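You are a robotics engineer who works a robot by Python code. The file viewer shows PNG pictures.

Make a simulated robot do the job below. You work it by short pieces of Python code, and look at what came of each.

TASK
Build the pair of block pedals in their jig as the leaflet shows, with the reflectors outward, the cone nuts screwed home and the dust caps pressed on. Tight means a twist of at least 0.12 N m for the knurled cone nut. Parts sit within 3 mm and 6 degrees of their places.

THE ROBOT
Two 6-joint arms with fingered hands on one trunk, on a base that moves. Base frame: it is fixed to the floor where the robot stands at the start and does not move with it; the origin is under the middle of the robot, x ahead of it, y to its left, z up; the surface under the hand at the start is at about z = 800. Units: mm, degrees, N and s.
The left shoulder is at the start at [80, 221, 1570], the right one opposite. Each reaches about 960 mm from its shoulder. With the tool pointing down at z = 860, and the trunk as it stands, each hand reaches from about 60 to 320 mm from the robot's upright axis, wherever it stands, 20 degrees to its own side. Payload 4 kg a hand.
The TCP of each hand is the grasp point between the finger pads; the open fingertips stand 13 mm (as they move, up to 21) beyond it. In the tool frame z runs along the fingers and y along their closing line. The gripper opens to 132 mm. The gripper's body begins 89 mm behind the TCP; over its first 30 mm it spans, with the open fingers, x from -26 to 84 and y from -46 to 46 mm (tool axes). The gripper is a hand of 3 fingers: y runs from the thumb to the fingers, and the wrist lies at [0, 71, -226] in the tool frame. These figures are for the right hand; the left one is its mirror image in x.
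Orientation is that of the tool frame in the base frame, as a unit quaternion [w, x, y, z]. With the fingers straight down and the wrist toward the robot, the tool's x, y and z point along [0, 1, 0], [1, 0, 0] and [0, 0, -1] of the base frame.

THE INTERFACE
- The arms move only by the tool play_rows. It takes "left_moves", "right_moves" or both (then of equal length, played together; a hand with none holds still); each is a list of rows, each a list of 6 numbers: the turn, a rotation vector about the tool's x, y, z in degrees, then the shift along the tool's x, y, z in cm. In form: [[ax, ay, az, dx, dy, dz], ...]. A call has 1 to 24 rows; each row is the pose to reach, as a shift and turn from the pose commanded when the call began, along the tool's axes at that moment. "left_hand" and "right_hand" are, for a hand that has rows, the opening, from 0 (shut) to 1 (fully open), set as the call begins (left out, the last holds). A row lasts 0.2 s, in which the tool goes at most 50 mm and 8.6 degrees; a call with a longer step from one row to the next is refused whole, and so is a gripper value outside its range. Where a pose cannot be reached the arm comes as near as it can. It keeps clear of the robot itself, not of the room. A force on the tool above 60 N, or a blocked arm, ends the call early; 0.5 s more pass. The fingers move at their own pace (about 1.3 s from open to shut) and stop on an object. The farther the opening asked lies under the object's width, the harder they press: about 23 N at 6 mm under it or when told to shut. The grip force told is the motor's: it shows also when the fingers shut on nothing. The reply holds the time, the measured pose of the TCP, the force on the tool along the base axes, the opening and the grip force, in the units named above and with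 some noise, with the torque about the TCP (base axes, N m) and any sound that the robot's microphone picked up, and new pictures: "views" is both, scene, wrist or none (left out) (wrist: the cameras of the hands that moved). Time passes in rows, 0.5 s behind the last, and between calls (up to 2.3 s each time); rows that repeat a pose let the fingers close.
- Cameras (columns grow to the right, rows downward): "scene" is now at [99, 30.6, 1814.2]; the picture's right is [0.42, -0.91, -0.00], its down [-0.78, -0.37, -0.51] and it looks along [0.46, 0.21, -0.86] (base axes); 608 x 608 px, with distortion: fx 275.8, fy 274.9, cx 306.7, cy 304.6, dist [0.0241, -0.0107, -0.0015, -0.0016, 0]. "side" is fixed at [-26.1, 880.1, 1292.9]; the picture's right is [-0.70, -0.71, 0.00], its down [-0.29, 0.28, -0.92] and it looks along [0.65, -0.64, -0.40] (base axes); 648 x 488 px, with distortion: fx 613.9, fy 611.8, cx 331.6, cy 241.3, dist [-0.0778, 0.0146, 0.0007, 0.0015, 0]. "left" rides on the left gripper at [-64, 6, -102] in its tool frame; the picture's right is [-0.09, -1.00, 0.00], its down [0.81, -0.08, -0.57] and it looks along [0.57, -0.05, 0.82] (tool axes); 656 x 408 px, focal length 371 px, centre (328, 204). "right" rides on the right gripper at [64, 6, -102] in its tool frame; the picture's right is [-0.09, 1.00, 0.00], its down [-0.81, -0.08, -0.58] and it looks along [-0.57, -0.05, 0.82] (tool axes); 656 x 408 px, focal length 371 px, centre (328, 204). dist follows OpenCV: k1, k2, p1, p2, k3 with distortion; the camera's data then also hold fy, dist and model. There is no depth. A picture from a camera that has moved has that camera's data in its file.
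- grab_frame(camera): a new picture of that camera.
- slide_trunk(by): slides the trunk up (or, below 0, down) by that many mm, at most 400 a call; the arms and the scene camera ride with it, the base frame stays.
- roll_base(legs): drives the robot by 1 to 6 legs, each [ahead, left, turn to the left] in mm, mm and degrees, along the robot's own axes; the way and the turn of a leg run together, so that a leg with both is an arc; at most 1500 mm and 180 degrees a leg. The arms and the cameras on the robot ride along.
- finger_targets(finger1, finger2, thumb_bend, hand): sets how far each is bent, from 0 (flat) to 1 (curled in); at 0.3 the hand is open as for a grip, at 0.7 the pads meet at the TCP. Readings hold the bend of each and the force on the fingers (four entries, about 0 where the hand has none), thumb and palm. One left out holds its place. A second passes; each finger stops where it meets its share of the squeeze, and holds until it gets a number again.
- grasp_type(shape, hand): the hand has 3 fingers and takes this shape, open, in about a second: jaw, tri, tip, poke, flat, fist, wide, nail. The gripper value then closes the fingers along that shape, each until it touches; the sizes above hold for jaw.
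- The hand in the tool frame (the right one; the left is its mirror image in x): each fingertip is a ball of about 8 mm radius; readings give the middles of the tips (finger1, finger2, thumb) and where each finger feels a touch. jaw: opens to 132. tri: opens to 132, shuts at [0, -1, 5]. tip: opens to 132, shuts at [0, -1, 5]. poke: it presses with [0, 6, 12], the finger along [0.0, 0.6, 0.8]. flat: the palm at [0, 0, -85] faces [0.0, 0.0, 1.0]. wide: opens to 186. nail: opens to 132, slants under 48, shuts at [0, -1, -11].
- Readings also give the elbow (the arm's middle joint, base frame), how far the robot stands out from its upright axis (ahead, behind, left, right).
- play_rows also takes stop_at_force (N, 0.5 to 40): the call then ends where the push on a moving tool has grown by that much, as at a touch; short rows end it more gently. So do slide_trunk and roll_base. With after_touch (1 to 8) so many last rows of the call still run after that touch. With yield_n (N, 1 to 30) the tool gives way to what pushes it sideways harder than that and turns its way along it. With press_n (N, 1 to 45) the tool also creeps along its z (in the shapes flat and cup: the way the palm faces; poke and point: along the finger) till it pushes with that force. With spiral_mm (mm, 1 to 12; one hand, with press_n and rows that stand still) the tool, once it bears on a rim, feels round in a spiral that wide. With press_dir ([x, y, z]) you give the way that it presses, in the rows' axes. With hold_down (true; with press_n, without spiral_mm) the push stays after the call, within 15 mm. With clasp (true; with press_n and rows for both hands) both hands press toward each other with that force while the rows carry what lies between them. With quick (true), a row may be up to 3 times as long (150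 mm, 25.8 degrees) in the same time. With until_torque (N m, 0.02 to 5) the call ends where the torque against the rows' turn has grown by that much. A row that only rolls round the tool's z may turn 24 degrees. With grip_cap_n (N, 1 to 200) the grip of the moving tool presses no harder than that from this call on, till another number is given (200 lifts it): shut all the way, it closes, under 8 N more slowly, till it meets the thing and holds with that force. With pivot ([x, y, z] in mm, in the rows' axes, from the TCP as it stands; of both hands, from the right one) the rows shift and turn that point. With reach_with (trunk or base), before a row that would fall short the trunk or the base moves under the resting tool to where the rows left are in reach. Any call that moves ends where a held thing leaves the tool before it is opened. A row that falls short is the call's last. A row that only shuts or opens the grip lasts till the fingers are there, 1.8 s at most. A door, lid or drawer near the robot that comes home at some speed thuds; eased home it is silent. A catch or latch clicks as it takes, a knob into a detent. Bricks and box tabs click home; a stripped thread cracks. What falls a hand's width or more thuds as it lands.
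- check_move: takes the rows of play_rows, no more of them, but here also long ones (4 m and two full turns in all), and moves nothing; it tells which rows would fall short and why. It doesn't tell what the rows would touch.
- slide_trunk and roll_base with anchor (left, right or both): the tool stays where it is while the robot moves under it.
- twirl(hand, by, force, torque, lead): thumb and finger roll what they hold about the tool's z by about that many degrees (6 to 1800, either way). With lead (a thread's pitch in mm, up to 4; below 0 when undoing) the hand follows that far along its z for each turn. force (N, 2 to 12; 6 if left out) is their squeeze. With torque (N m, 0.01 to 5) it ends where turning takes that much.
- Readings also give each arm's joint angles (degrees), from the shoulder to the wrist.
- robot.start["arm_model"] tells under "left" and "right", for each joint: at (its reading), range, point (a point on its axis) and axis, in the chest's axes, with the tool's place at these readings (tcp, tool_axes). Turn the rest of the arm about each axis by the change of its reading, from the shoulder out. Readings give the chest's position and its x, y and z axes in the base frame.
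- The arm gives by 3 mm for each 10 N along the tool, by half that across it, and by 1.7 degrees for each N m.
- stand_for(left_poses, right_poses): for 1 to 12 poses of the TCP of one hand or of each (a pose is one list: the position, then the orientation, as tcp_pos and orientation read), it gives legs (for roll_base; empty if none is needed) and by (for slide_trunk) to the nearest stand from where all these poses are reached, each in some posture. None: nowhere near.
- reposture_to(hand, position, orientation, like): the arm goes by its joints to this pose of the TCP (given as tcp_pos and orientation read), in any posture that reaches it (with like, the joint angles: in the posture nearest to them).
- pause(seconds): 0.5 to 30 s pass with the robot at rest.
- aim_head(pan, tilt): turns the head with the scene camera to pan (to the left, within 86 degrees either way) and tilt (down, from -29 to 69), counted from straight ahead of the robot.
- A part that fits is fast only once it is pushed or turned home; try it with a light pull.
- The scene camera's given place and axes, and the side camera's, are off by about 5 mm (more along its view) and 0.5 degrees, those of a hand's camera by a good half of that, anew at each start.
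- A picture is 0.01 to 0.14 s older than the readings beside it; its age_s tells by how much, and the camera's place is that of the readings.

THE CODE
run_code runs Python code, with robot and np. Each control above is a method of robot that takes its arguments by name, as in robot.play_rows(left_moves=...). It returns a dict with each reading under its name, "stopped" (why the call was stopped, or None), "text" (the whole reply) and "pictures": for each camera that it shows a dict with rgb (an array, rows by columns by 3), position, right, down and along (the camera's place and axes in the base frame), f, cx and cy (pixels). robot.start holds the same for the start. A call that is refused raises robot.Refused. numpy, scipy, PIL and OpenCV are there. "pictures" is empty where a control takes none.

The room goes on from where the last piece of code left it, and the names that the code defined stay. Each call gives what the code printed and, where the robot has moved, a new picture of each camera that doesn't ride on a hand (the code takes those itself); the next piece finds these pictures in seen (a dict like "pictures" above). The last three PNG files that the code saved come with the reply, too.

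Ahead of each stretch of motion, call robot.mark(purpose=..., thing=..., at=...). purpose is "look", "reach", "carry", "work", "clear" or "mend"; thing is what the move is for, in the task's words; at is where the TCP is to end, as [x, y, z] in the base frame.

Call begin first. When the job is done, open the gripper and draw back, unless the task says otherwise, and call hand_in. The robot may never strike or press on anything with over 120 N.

Request:
begin()

```text
The code runs in /workdir/runs/start0.
time_s: 0.0
left_tcp_pos: [728.2, 221.7, 1039.6]
left_orientation: [0.175, 0.685, 0.685, 0.175]
left_wrist_force: [0.1, -0.7, -0.4]
left_wrist_torque: [0.02, 0.0, -0.01]
left_finger_gap: 132.1
left_grasp_force: 0.0
left_shape: jaw
left_bend: [0.3, 0.3, 0.3]
left_finger forces: [0.1, 0.0, 0.0, 0.0, 0.0, 0.1]
left_fingertips: [[-12.1, 74.3, 5.4], [11.4, 74.1, 4.3], [0.3, -75.1, 4.9]]
left_joint angles: [0.0, 36.7, 0.0, 56.6, 0.0, -104.5, 0.0]
left_elbow: [333.8, 220.7, 1290.2]
right_tcp_pos: [567.9, 24.1, 986.5]
right_orientation: [-0.001, 0.707, 0.707, -0.001]
right_wrist_force: [-0.6, 0.0, 0.0]
right_wrist_torque: [0.01, 0.02, 0.01]
right_finger_gap: 131.7
right_grasp_force: 0.1
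right_shape: jaw
right_bend: [0.3, 0.3, 0.3]
right_finger forces: [0.0, 0.0, 0.0, 0.0, 0.0, 0.1]
right_fingertips: [[11.2, 74.0, 5.1], [-11.9, 73.7, 5.3], [0.8, -75.1, 4.0]]
right_joint angles: [-23.9, 41.3, 0.0, 38.1, 16.7, -115.8, 26.2]
right_elbow: [332.3, -113.4, 1315.3]
trunk travel left (down, up): [-823.0, 17.0]
robot x, y, heading: [-0.1, 0.9, 0.0]
stands out: [807.0, 290.0, 294.0, 314.0]
chest position: [5.9, 0.7, 1569.7]
chest axes: [[1.0, 0.0, -0.0035], [0.0, 1.0, -0.0007], [0.0035, 0.0007, 1.0]]
head pan, tilt: [25.1, 59.5]
at 0 s; pictures: scene, side
```

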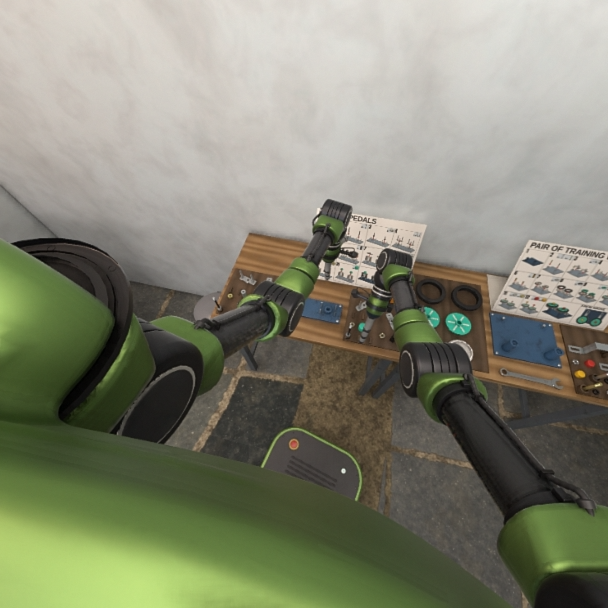

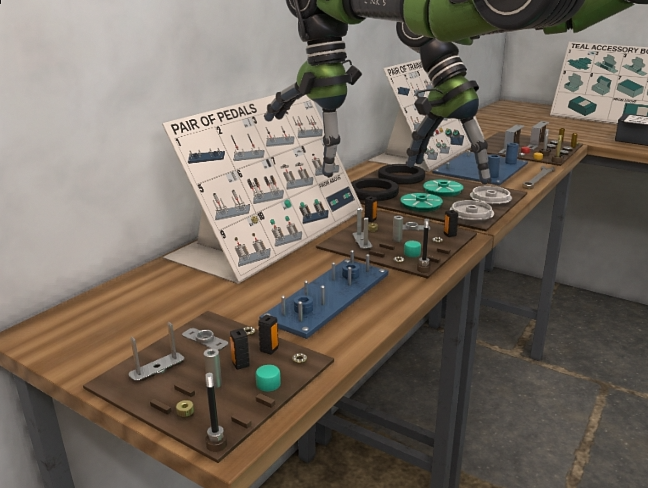

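```python
from PIL import Image
import cv2, json
print(robot.start.keys())
for k,v in robot.start.items():
    if k not in('pictures','text'): print(k, v)
P={}
for c in ['scene','side','left','right']:
    r=robot.grab_frame(camera=c)
    p=r['pictures'][c]
    P[c]=p
    print(c,{k:v for k,v in p.items() if k!='rgb'})
    Image.fromarray(p['rgb']).save(f'{c}0.png')
def up(img,name,s=2,box=None):
    im=Image.fromarray(img)
    if box: im=im.crop(box)
    im.resize((int(im.width*s),int(im.height*s)),Image.LANCZOS).save(name)
up(P['left']['rgb'],'a.png',2)
up(P['right']['rgb'],'b.png',2)
up(P['side']['rgb'],'c.png',2.5)
```

```text
dict_keys(['stopped', 'text', 'time_s', 'left_tcp_pos', 'left_orientation', 'left_wrist_force', 'left_wrist_torque', 'left_finger_gap', 'left_grasp_force', 'left_shape', 'left_bend', 'left_finger forces', 'left_fingertips', 'left_joint angles', 'left_elbow', 'right_tcp_pos', 'right_orientation', 'right_wrist_force', 'right_wrist_torque', 'right_finger_gap', 'right_grasp_force', 'right_shape', 'right_bend', 'right_finger forces', 'right_fingertips', 'right_joint angles', 'right_elbow', 'trunk travel left (down, up)', 'robot x, y, heading', 'stands out', 'chest position', 'chest axes', 'head pan, tilt', 'pictures', 'arm_model'])
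stopped None
time_s 0.0
left_tcp_pos [728.2, 221.7, 1039.6]
left_orientation [0.175, 0.685, 0.685, 0.175]
left_wrist_force [0.1, -0.7, -0.4]
left_wrist_torque [0.02, 0.0, -0.01]
left_finger_gap 132.1
left_grasp_force 0.0
left_shape jaw
left_bend [0.3, 0.3, 0.3]
left_finger forces [0.1, 0.0, 0.0, 0.0, 0.0, 0.1]
left_fingertips [[-12.1, 74.3, 5.4], [11.4, 74.1, 4.3], [0.3, -75.1, 4.9]]
left_joint angles [0.0, 36.7, 0.0, 56.6, 0.0, -104.5, 0.0]
left_elbow [333.8, 220.7, 1290.2]
right_tcp_pos [567.9, 24.1, 986.5]
right_orientation [-0.001, 0.707, 0.707, -0.001]
right_wrist_force [-0.6, 0.0, 0.0]
right_wrist_torque [0.01, 0.02, 0.01]
right_finger_gap 131.7
right_grasp_force 0.1
right_shape jaw
right_bend [0.3, 0.3, 0.3]
right_finger forces [0.0, 0.0, 0.0, 0.0, 0.0, 0.1]
right_fingertips [[11.2, 74.0, 5.1], [-11.9, 73.7, 5.3], [0.8, -75.1, 4.0]]
right_joint angles [-23.9, 41.3, 0.0, 38.1, 16.7, -115.8, 26.2]
right_elbow [332.3, -113.4, 1315.3]
trunk travel left (down, up) [-823.0, 17.0]
robot x, y, heading [-0.1, 0.9, 0.0]
stands out [807.0, 290.0, 294.0, 314.0]
chest position [5.9, 0.7, 1569.7]
chest axes [[1.0, 0.0, -0.0035], [0.0, 1.0, -0.0007], [0.0035, 0.0007, 1.0]]
head pan, tilt [25.1, 59.5]
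arm_model {'left': {'at': [0.0, 36.67, 0.0, 56.62, 0.0, -104.51, 0.01], 'range': [[-107.0, 107.0], [-66.0, 124.0], [0.0, 0.0], [2.0, 147.0], [-164.0, 164.0], [-115.0, 115.0], [-172.0, 172.0]], 'point': [[74.1, 219.7, 104.2], [74.4, 219.7, 0.6], [141.9, 219.8, -89.4], [329.8, 219.9, -276.6], [441.4, 219.9, -307.8], [673.5, 219.9, -293.7], [660.1, 220.0, -362.4]], 'axis': [[-0.0035, -0.0007, 1.0], [0.0, -1.0, -0.0007], [0.0, 0.0, 0.0], [0.0, -1.0, -0.0007], [-0.9981, 0.0001, -0.061], [0.0, -1.0, -0.0007], [0.191, -0.0007, 0.9816]], 'slides': [False, False, False, False, False, False, False], 'tcp': [721.0, 220.1, -525.3], 'tool_axes': [[-0.0001, 1.0, 0.0007], [0.8747, -0.0003, 0.4846], [0.4846, 0.0007, -0.8747]]}, 'right': {'at': [-23.85, 41.34, 0.0, 38.1, 16.73, -115.83, 26.2], 'range': [[-107.0, 107.0], [-66.0, 124.0], [0.0, 0.0], [2.0, 147.0], [-164.0, 164.0], [-115.0, 115.0], [-172.0, 172.0]], 'point': [[74.1, -222.0, 103.9], [74.4, -221.9, 0.3], [142.7, -191.8, -84.0], [327.9, -110.1, -255.2], [420.2, -69.3, -312.3], [629.4, 23.1, -354.1], [584.7, 23.2, -408.0]], 'axis': [[0.0035, 0.0007, -1.0], [0.4044, -0.9146, 0.0008], [0.0, 0.0, 0.0], [0.4044, -0.9146, 0.0008], [0.8997, 0.3977, -0.1798], [0.34, -0.897, -0.2824], [-0.6383, 0.0004, -0.7698]], 'slides': [False, False, False, False, False, False, False], 'tcp': [560.0, 23.3, -580.1], 'tool_axes': [[-0.0002, 1.0, 0.0006], [1.0, 0.0002, 0.0058], [0.0058, 0.0006, -1.0]]}}
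scene {'position': array([  99. ,   30.6, 1814.2]), 'right': array([ 4.239e-01, -9.057e-01, -9.000e-04]), 'down': array([-0.7818, -0.3655, -0.5051]), 'along': array([ 0.4572,  0.2148, -0.863 ]), 'f': 275.8, 'cx': 306.7, 'cy': 304.6, 'fy': 274.9, 'dist': array([ 0.0241, -0.0107, -0.0015, -0.0016,  0.    ]), 'model': 'radial', 'age_s': 0.028}
side {'position': array([ -26.1,  880.1, 1292.9]), 'right': array([-0.6991, -0.715 ,  0.    ]), 'down': array([-0.2875,  0.2811, -0.9156]), 'along': array([ 0.6546, -0.6401, -0.4021]), 'f': 613.9, 'cx': 331.6, 'cy': 241.3, 'fy': 611.8, 'dist': array([-0.0778,  0.0146,  0.0007,  0.0015,  0.    ]), 'model': 'radial', 'age_s': 0.032}
left {'position': array([ 685. ,  156.8, 1131.1]), 'right': array([-0.8739, -0.0942, -0.4771]), 'down': array([-0.3435,  0.814 ,  0.4683]), 'along': array([ 0.3442,  0.5731, -0.7437]), 'f': 371.2, 'cx': 328.0, 'cy': 204.0, 'age_s': 0.023}
right {'position': array([ 574.1,   90.2, 1087.8]), 'right': array([ 0.9954, -0.0955, -0.0016]), 'down': array([-0.0772, -0.8133,  0.5767]), 'along': array([-0.0564, -0.574 , -0.817 ]), 'f': 371.2, 'cx': 328.0, 'cy': 204.0, 'age_s': 0.038}
at 0 s; pictures: a.png, b.png, c.png
```

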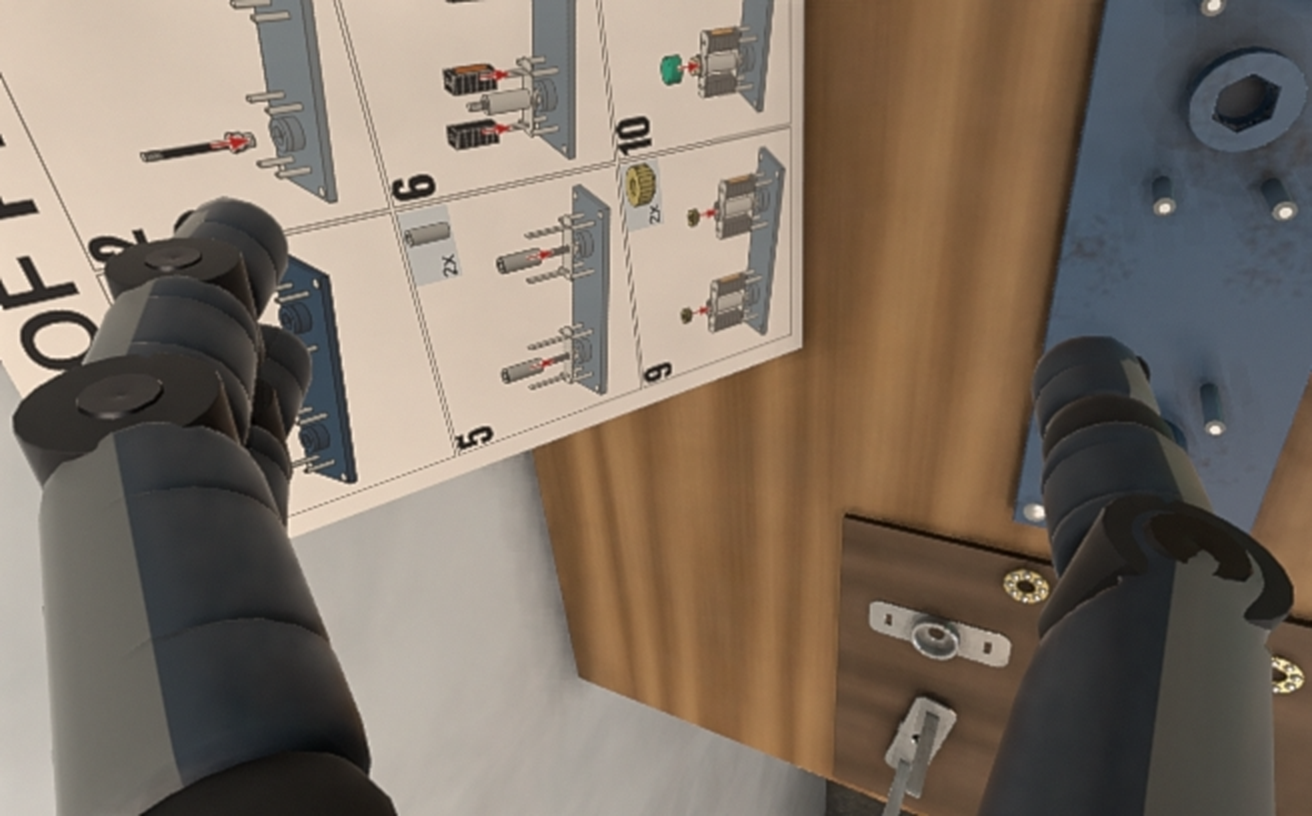

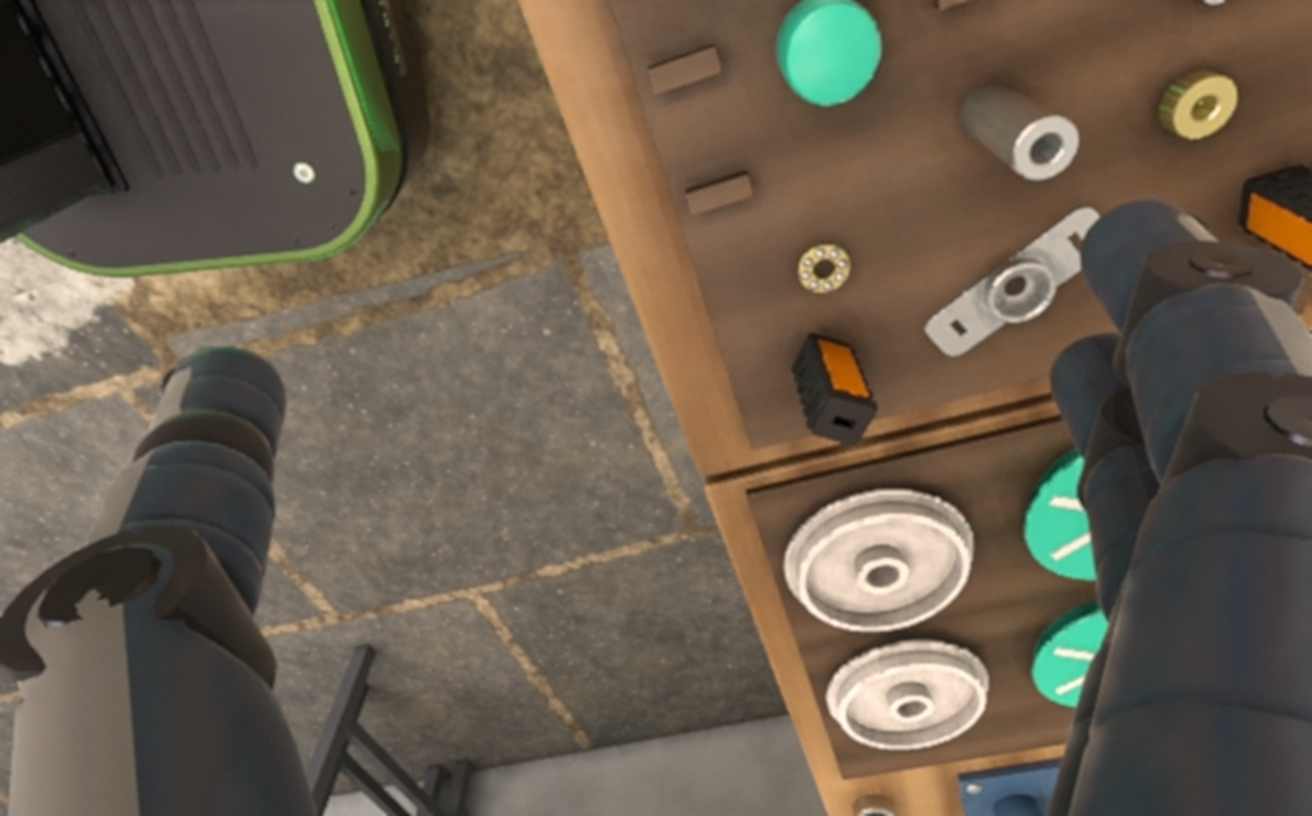

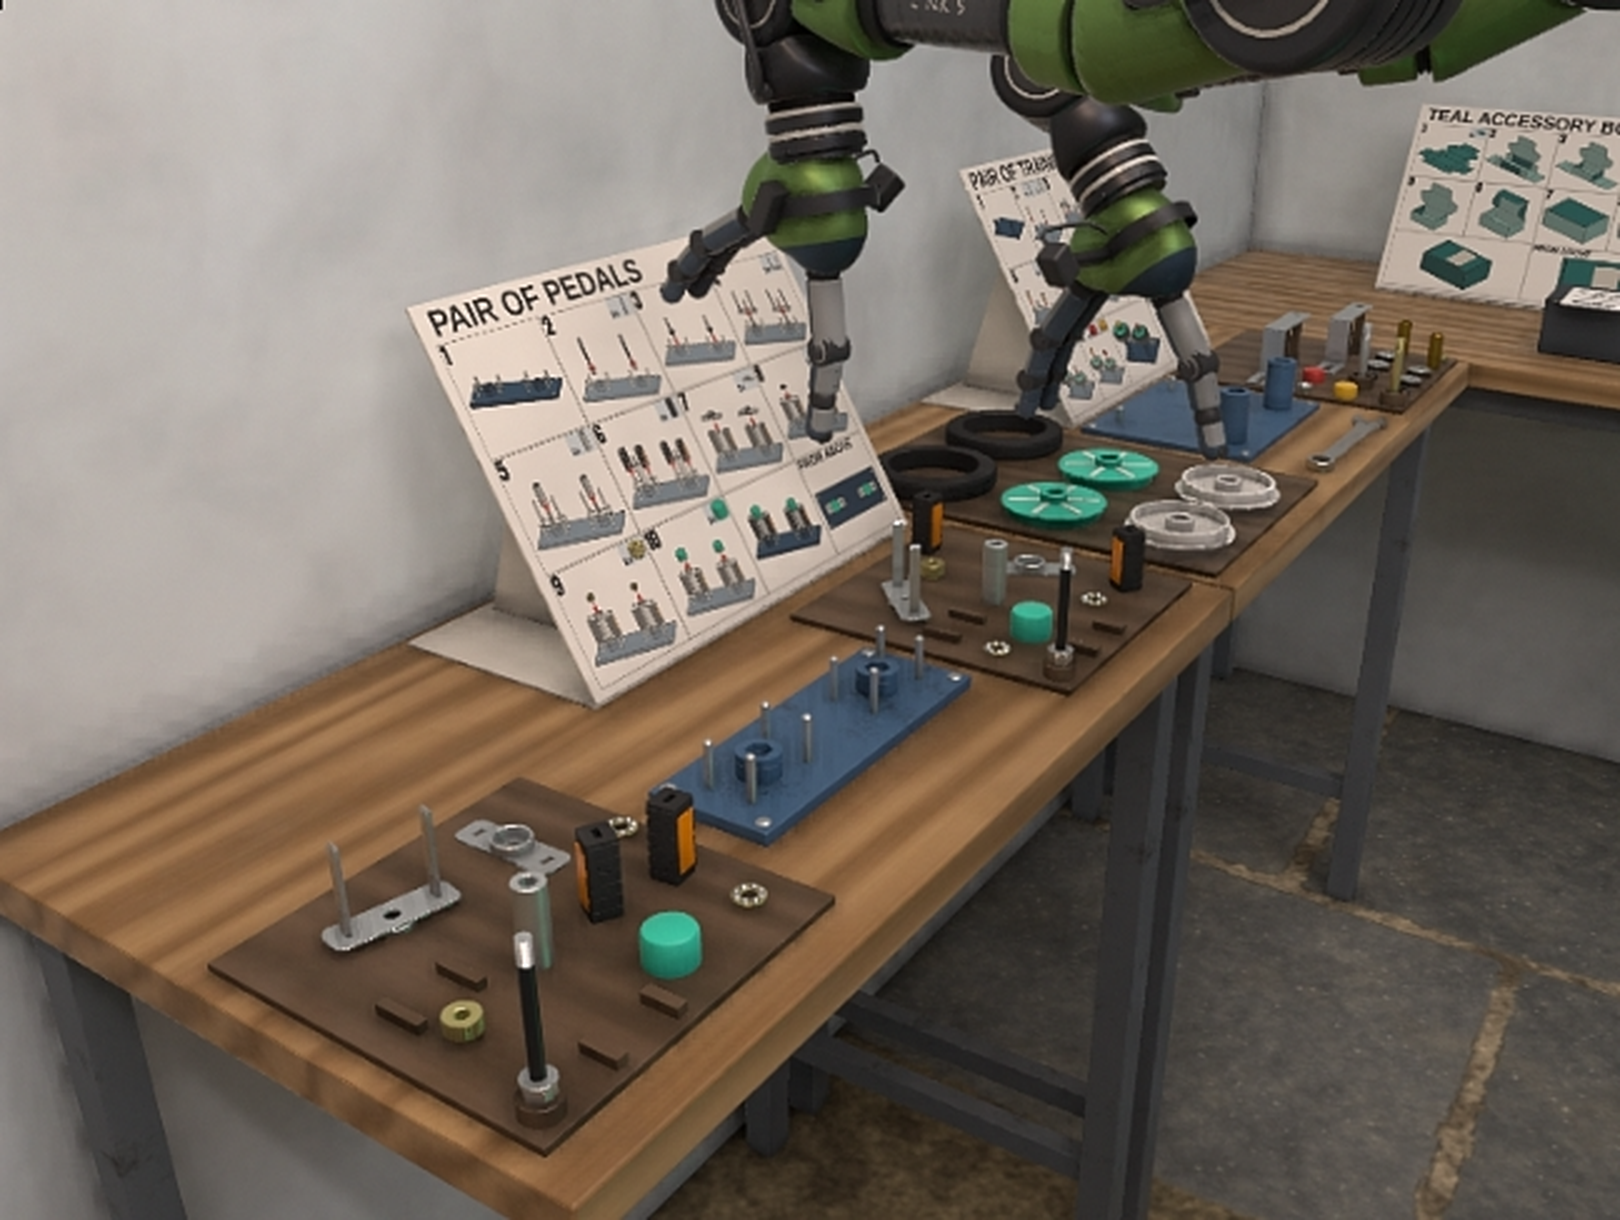

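```python
def grab(c,n=1):
    acc=None
    for i in range(n):
        r=robot.grab_frame(camera=c); p=r['pictures'][c]
        acc=p['rgb'].astype(float) if acc is None else acc+p['rgb']
    p=dict(p); p['rgb']=np.clip(acc/n+.5,0,255).astype(np.uint8)
    return p
for c in ['scene','side','left','right']:
    P[c]=grab(c,6)
P0=dict(P)
up(P['side']['rgb'],'a.png',7,(155,85,375,290))
up(P['scene']['rgb'],'b.png',6,(200,190,440,380))
up(np.ascontiguousarray(np.rot90(P['left']['rgb'],-1)),'c.png',3,(100,0,408,430))
print(r['time_s'])
```

```text
Traceback (most recent call last):
  File "code2", line 15, in <module>
    print(r['time_s'])
          ~^^^^^^^^^^
KeyError: 'time_s'
at 0 s; pictures: a.png, b.png, c.png
```

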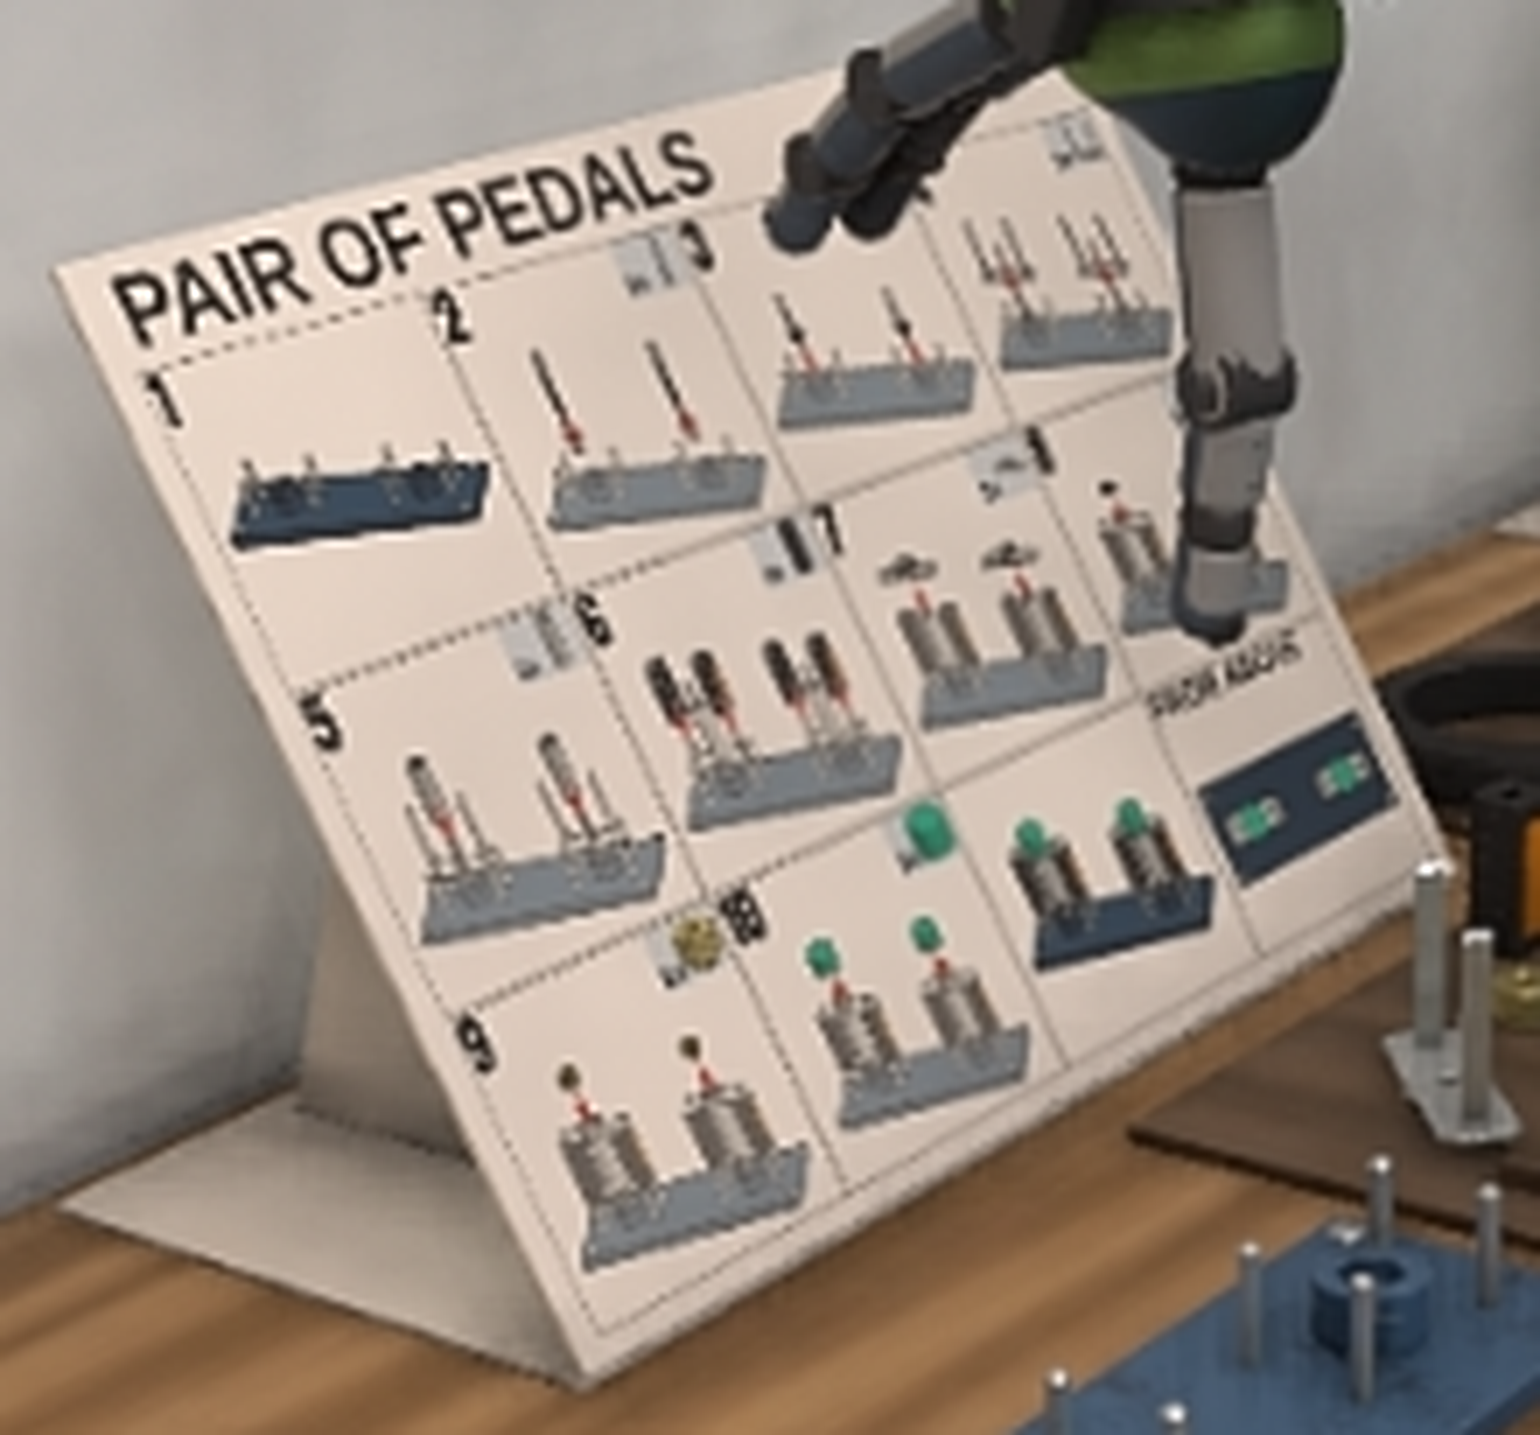

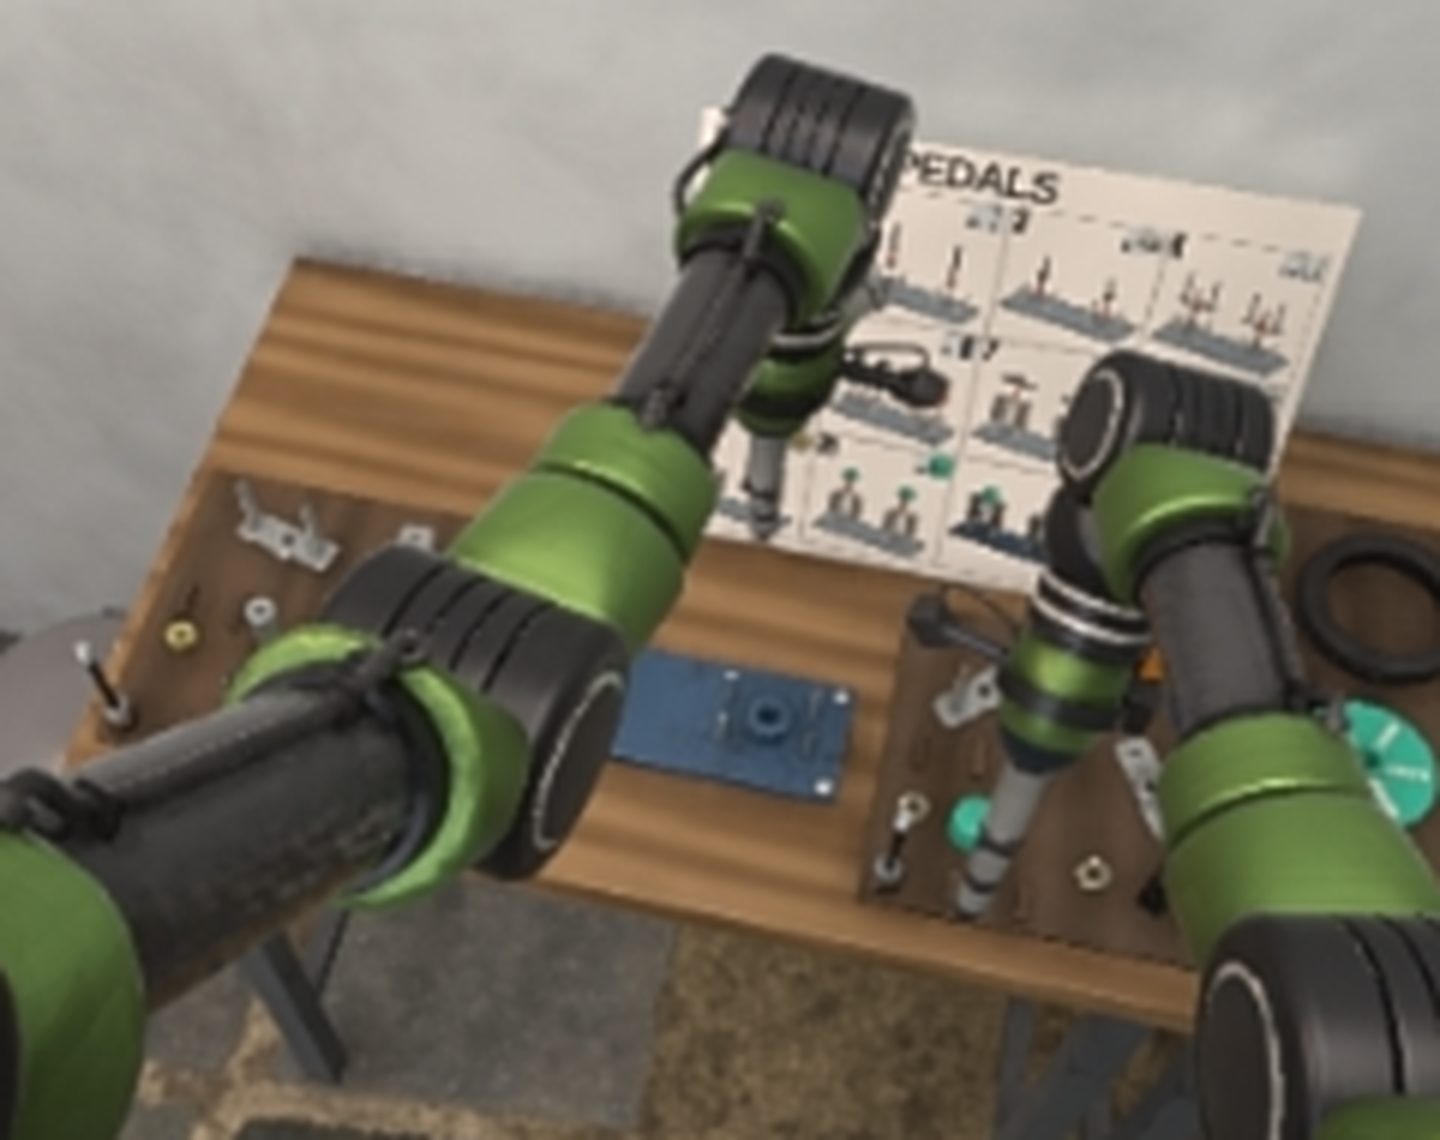

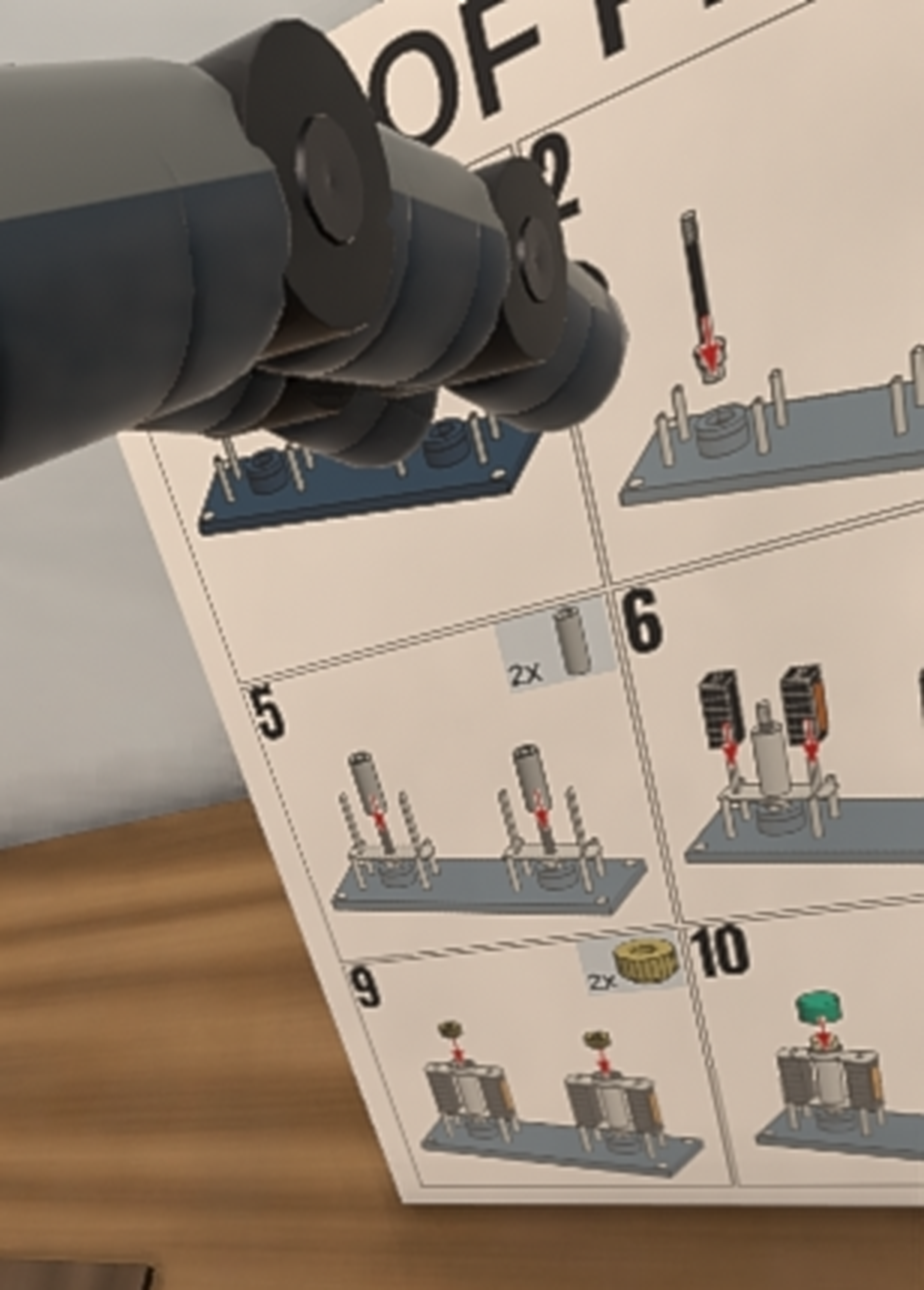

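```python
from scipy.spatial.transform import Rotation as Rot
from scipy.optimize import least_squares
from PIL import ImageDraw
np.set_printoptions(precision=2,suppress=True,linewidth=160)
def camR(p): 
    M=np.array([p['right'],p['down'],p['along']],float)
    U,S,Vt=np.linalg.svd(M); return U@Vt
def Kd(p):
    return np.array([[p['f'],0,p['cx']],[0,p.get('fy',p['f']),p['cy']],[0,0,1.]]), np.array(p.get('dist',np.zeros(5)),float)
def ray(p,uv):
    K,d=Kd(p)
    n=cv2.undistortPoints(np.array(uv,float).reshape(-1,1,2),K,d).reshape(-1,2)
    v=np.c_[n,np.ones(len(n))]@camR(p)
    v/=np.linalg.norm(v,axis=1)[:,None]
    return v if np.ndim(uv)>1 else v[0]
def onz(p,uv,z):
    v=ray(p,uv); o=np.array(p['position'],float)
    if v.ndim==1: return o+v*(z-o[2])/v[2]
    return o+v*((z-o[2])/v[:,2])[:,None]
def proj(p,X):
    K,d=Kd(p); X=np.array(X,float)
    Y=(X.reshape(-1,3)-p['position'])@camR(p).T
    uv,_=cv2.projectPoints(Y.reshape(-1,1,3),np.zeros(3),np.zeros(3),K,d)
    uv=uv.reshape(-1,2)
    return uv if X.ndim>1 else uv[0]
def tri(obs):
    A=np.zeros((3,3));b=np.zeros(3)
    for p,uv in obs:
        v=ray(p,uv);M=np.eye(3)-np.outer(v,v);A+=M;b+=M@np.array(p['position'])
    X=np.linalg.solve(A,b)
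    return X,[np.round(proj(p,X)-uv,1) for p,uv in obs]
def zoom(p,name,box,s,grid=10,pts=None,lines=None,gain=1.0,gamma=1.0):
    img=p['rgb'] if isinstance(p,dict) else p
    if gain!=1 or gamma!=1: img=np.clip(255*(img/255.*gain)**gamma,0,255).astype(np.uint8)
    box=[int(round(b)) for b in box]
    im=Image.fromarray(img).crop(box); im=im.resize((int(im.width*s),int(im.height*s)),Image.BICUBIC)
    d=ImageDraw.Draw(im)
    T=lambda u,v:((u-box[0]+.5)*s,(v-box[1]+.5)*s)
    if grid:
        for u in range((box[0]//grid+1)*grid,box[2],grid):
            x=T(u,0)[0]; d.line([x,0,x,8],fill=(255,255,0)); d.text((x+2,8),str(u),fill=(255,255,0))
            for v in range((box[1]//grid+1)*grid,box[3],grid):
                y=T(0,v)[1]; d.line([x-1,y,x+1,y],fill=(0,255,255)); d.line([x,y-1,x,y+1],fill=(0,255,255))
        for v in range((box[1]//grid+1)*grid,box[3],grid):
            y=T(0,v)[1]; d.line([0,y,8,y],fill=(255,255,0)); d.text((10,y-5),str(v),fill=(255,255,0))
    if pts is not None:
        for q in pts:
            x,y=T(*q); d.line([x-5,y,x+5,y],fill=(255,0,0)); d.line([x,y-5,x,y+5],fill=(255,0,0))
    if lines is not None:
        for L in lines:
            d.line([T(*q) for q in L],fill=(255,0,255))
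    if name: im.save(name)
    return im
zoom(P['side'],'a.png',(75,300,345,470),5.5)
zoom(P['side'],'b.png',(250,185,490,345),6.5)
for n,uv in dict(t1=(84,387),t2=(218,461),t3=(333,361),t4=(208,311),j1=(306,336),j2=(388,271),j3=(346,260),r1=(316,247),r2=(427,276),r3=(476,233),lf=(239,282),lf2=(363,208),tab=(228,477),tab2=(493,238),tab3=(0,335)).items():
    print(n,onz(P['side'],uv,800))
```

```text
t1 [662.98 660.39 800.  ]
t2 [430.8  609.36 800.  ]
t3 [479.51 383.07 800.  ]
t4 [716.09 429.59 800.  ]
j1 [553.06 366.78 800.  ]
j2 [610.15 116.1  800.  ]
j3 [695.29 137.12 800.  ]
r1 [777.81 136.7  800.  ]
r2 [548.68  81.85 800.  ]
r3 [ 598.37 -148.07  800.  ]
lf [762.74 333.9  800.  ]
lf2 [861.81 -88.23 800.  ]
tab [403.59 615.46 800.  ]
tab2 [ 559.34 -150.68  800.  ]
tab3 [874.67 700.18 800.  ]
at 0 s; pictures: a.png, b.png
```

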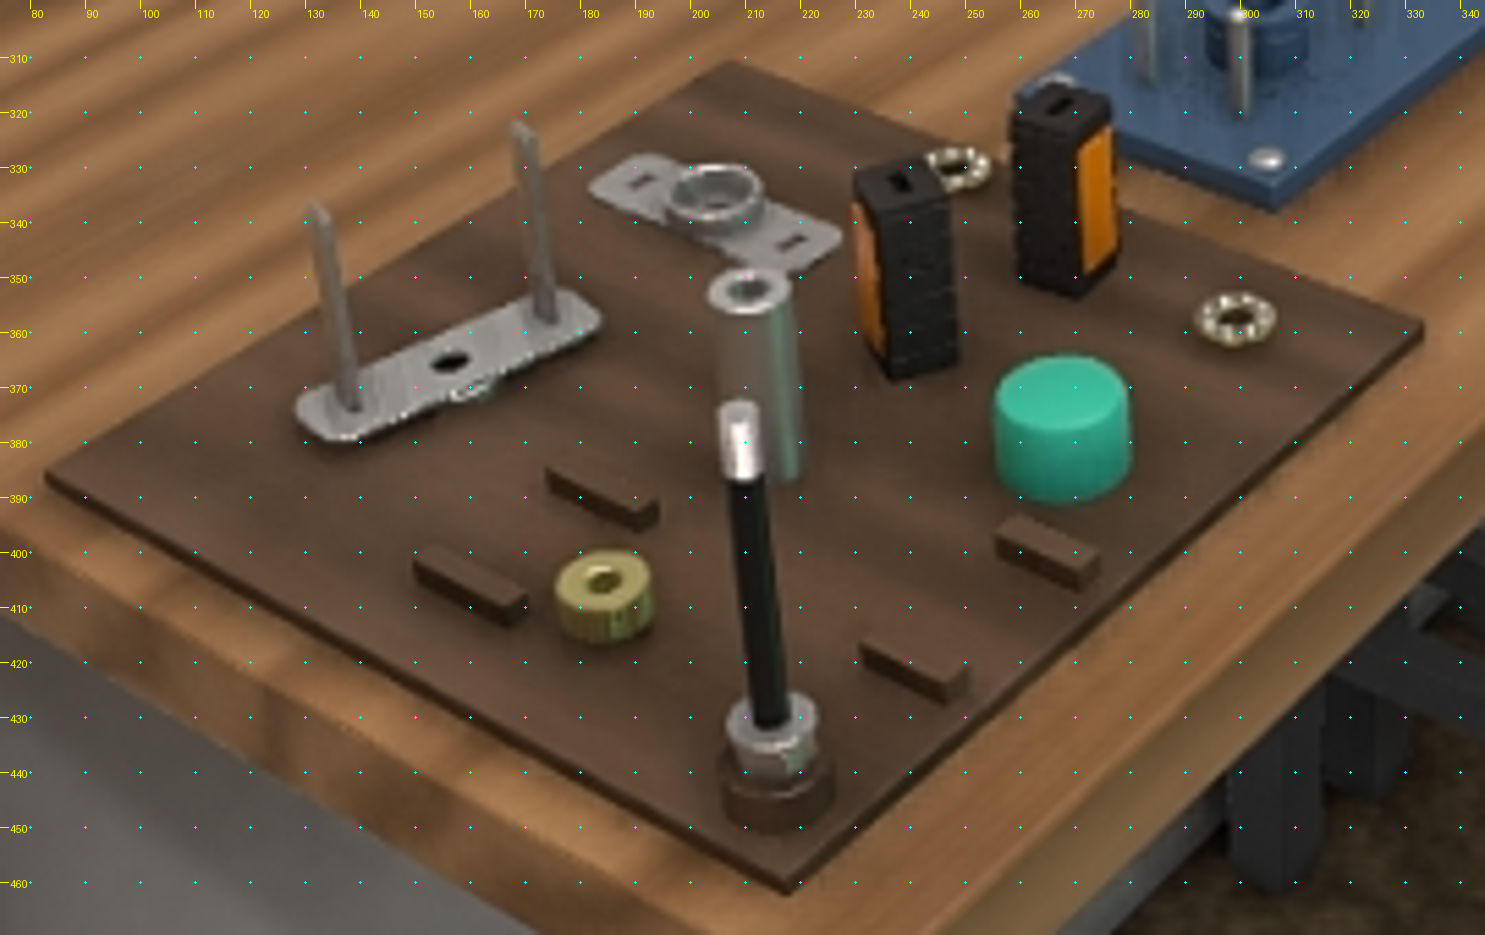

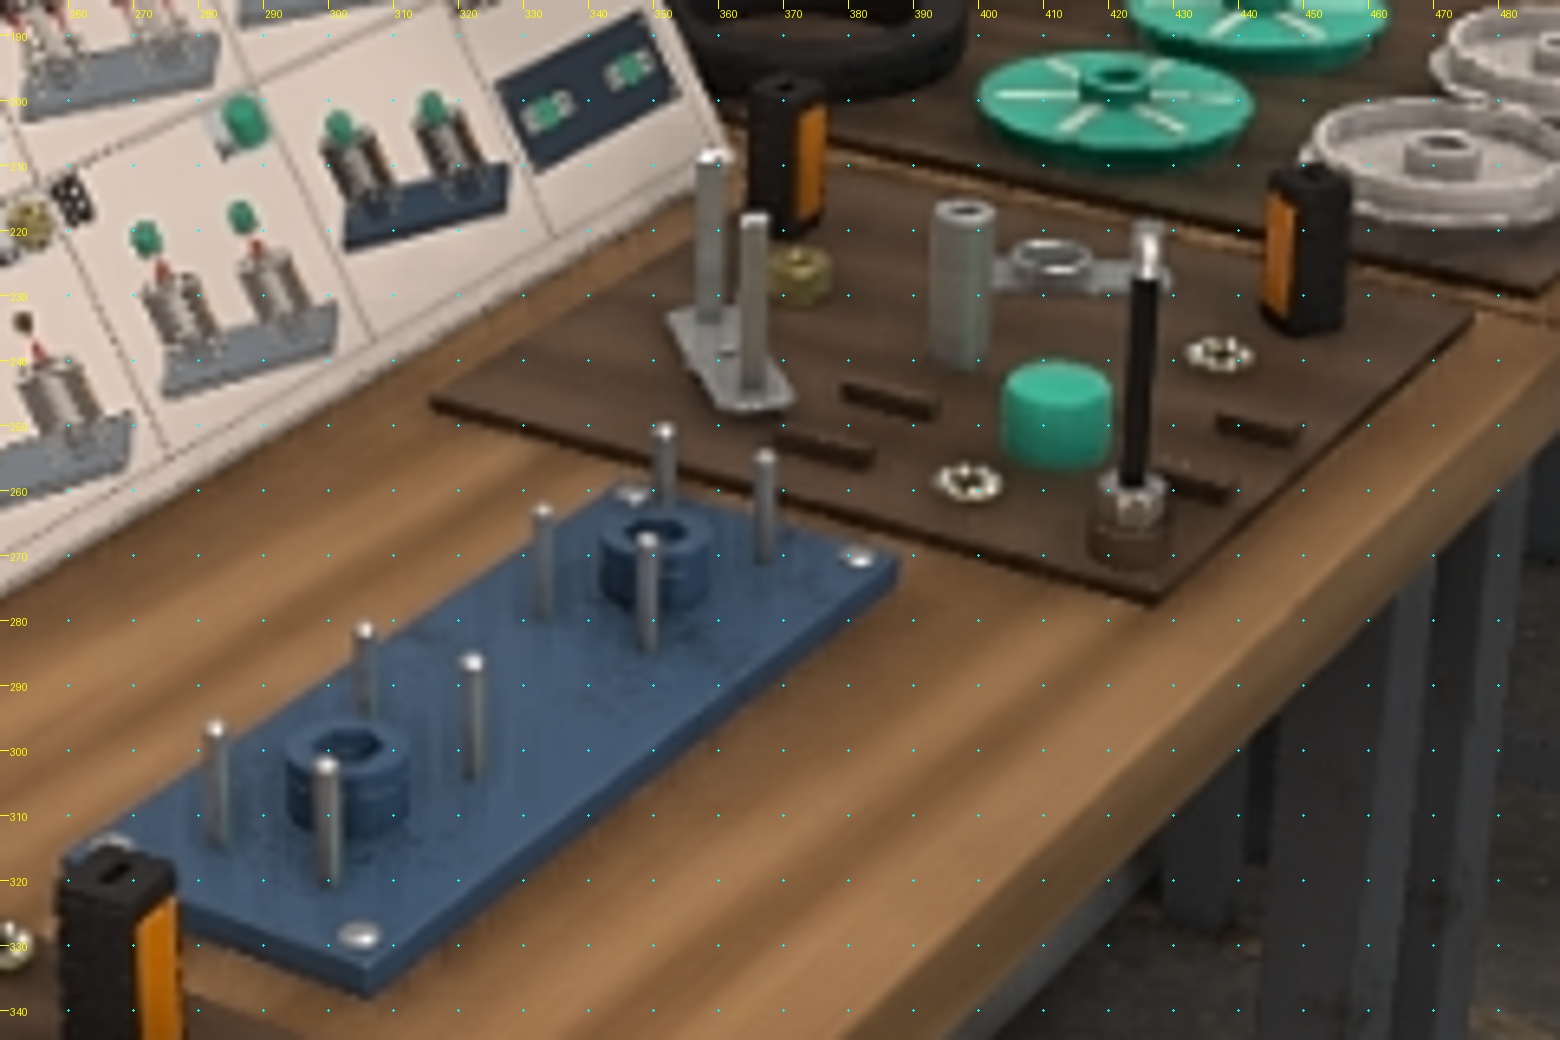

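```python
zoom(P['left'],'a.png',(400,0,656,408),3.5,grid=20)
zoom(P['right'],'b.png',(300,0,656,250),4.3,grid=20)
zoom(P['scene'],'c.png',(205,255,415,355),7.5,grid=10)
```

```text
at 0 s; pictures: a.png, b.png, c.png
```

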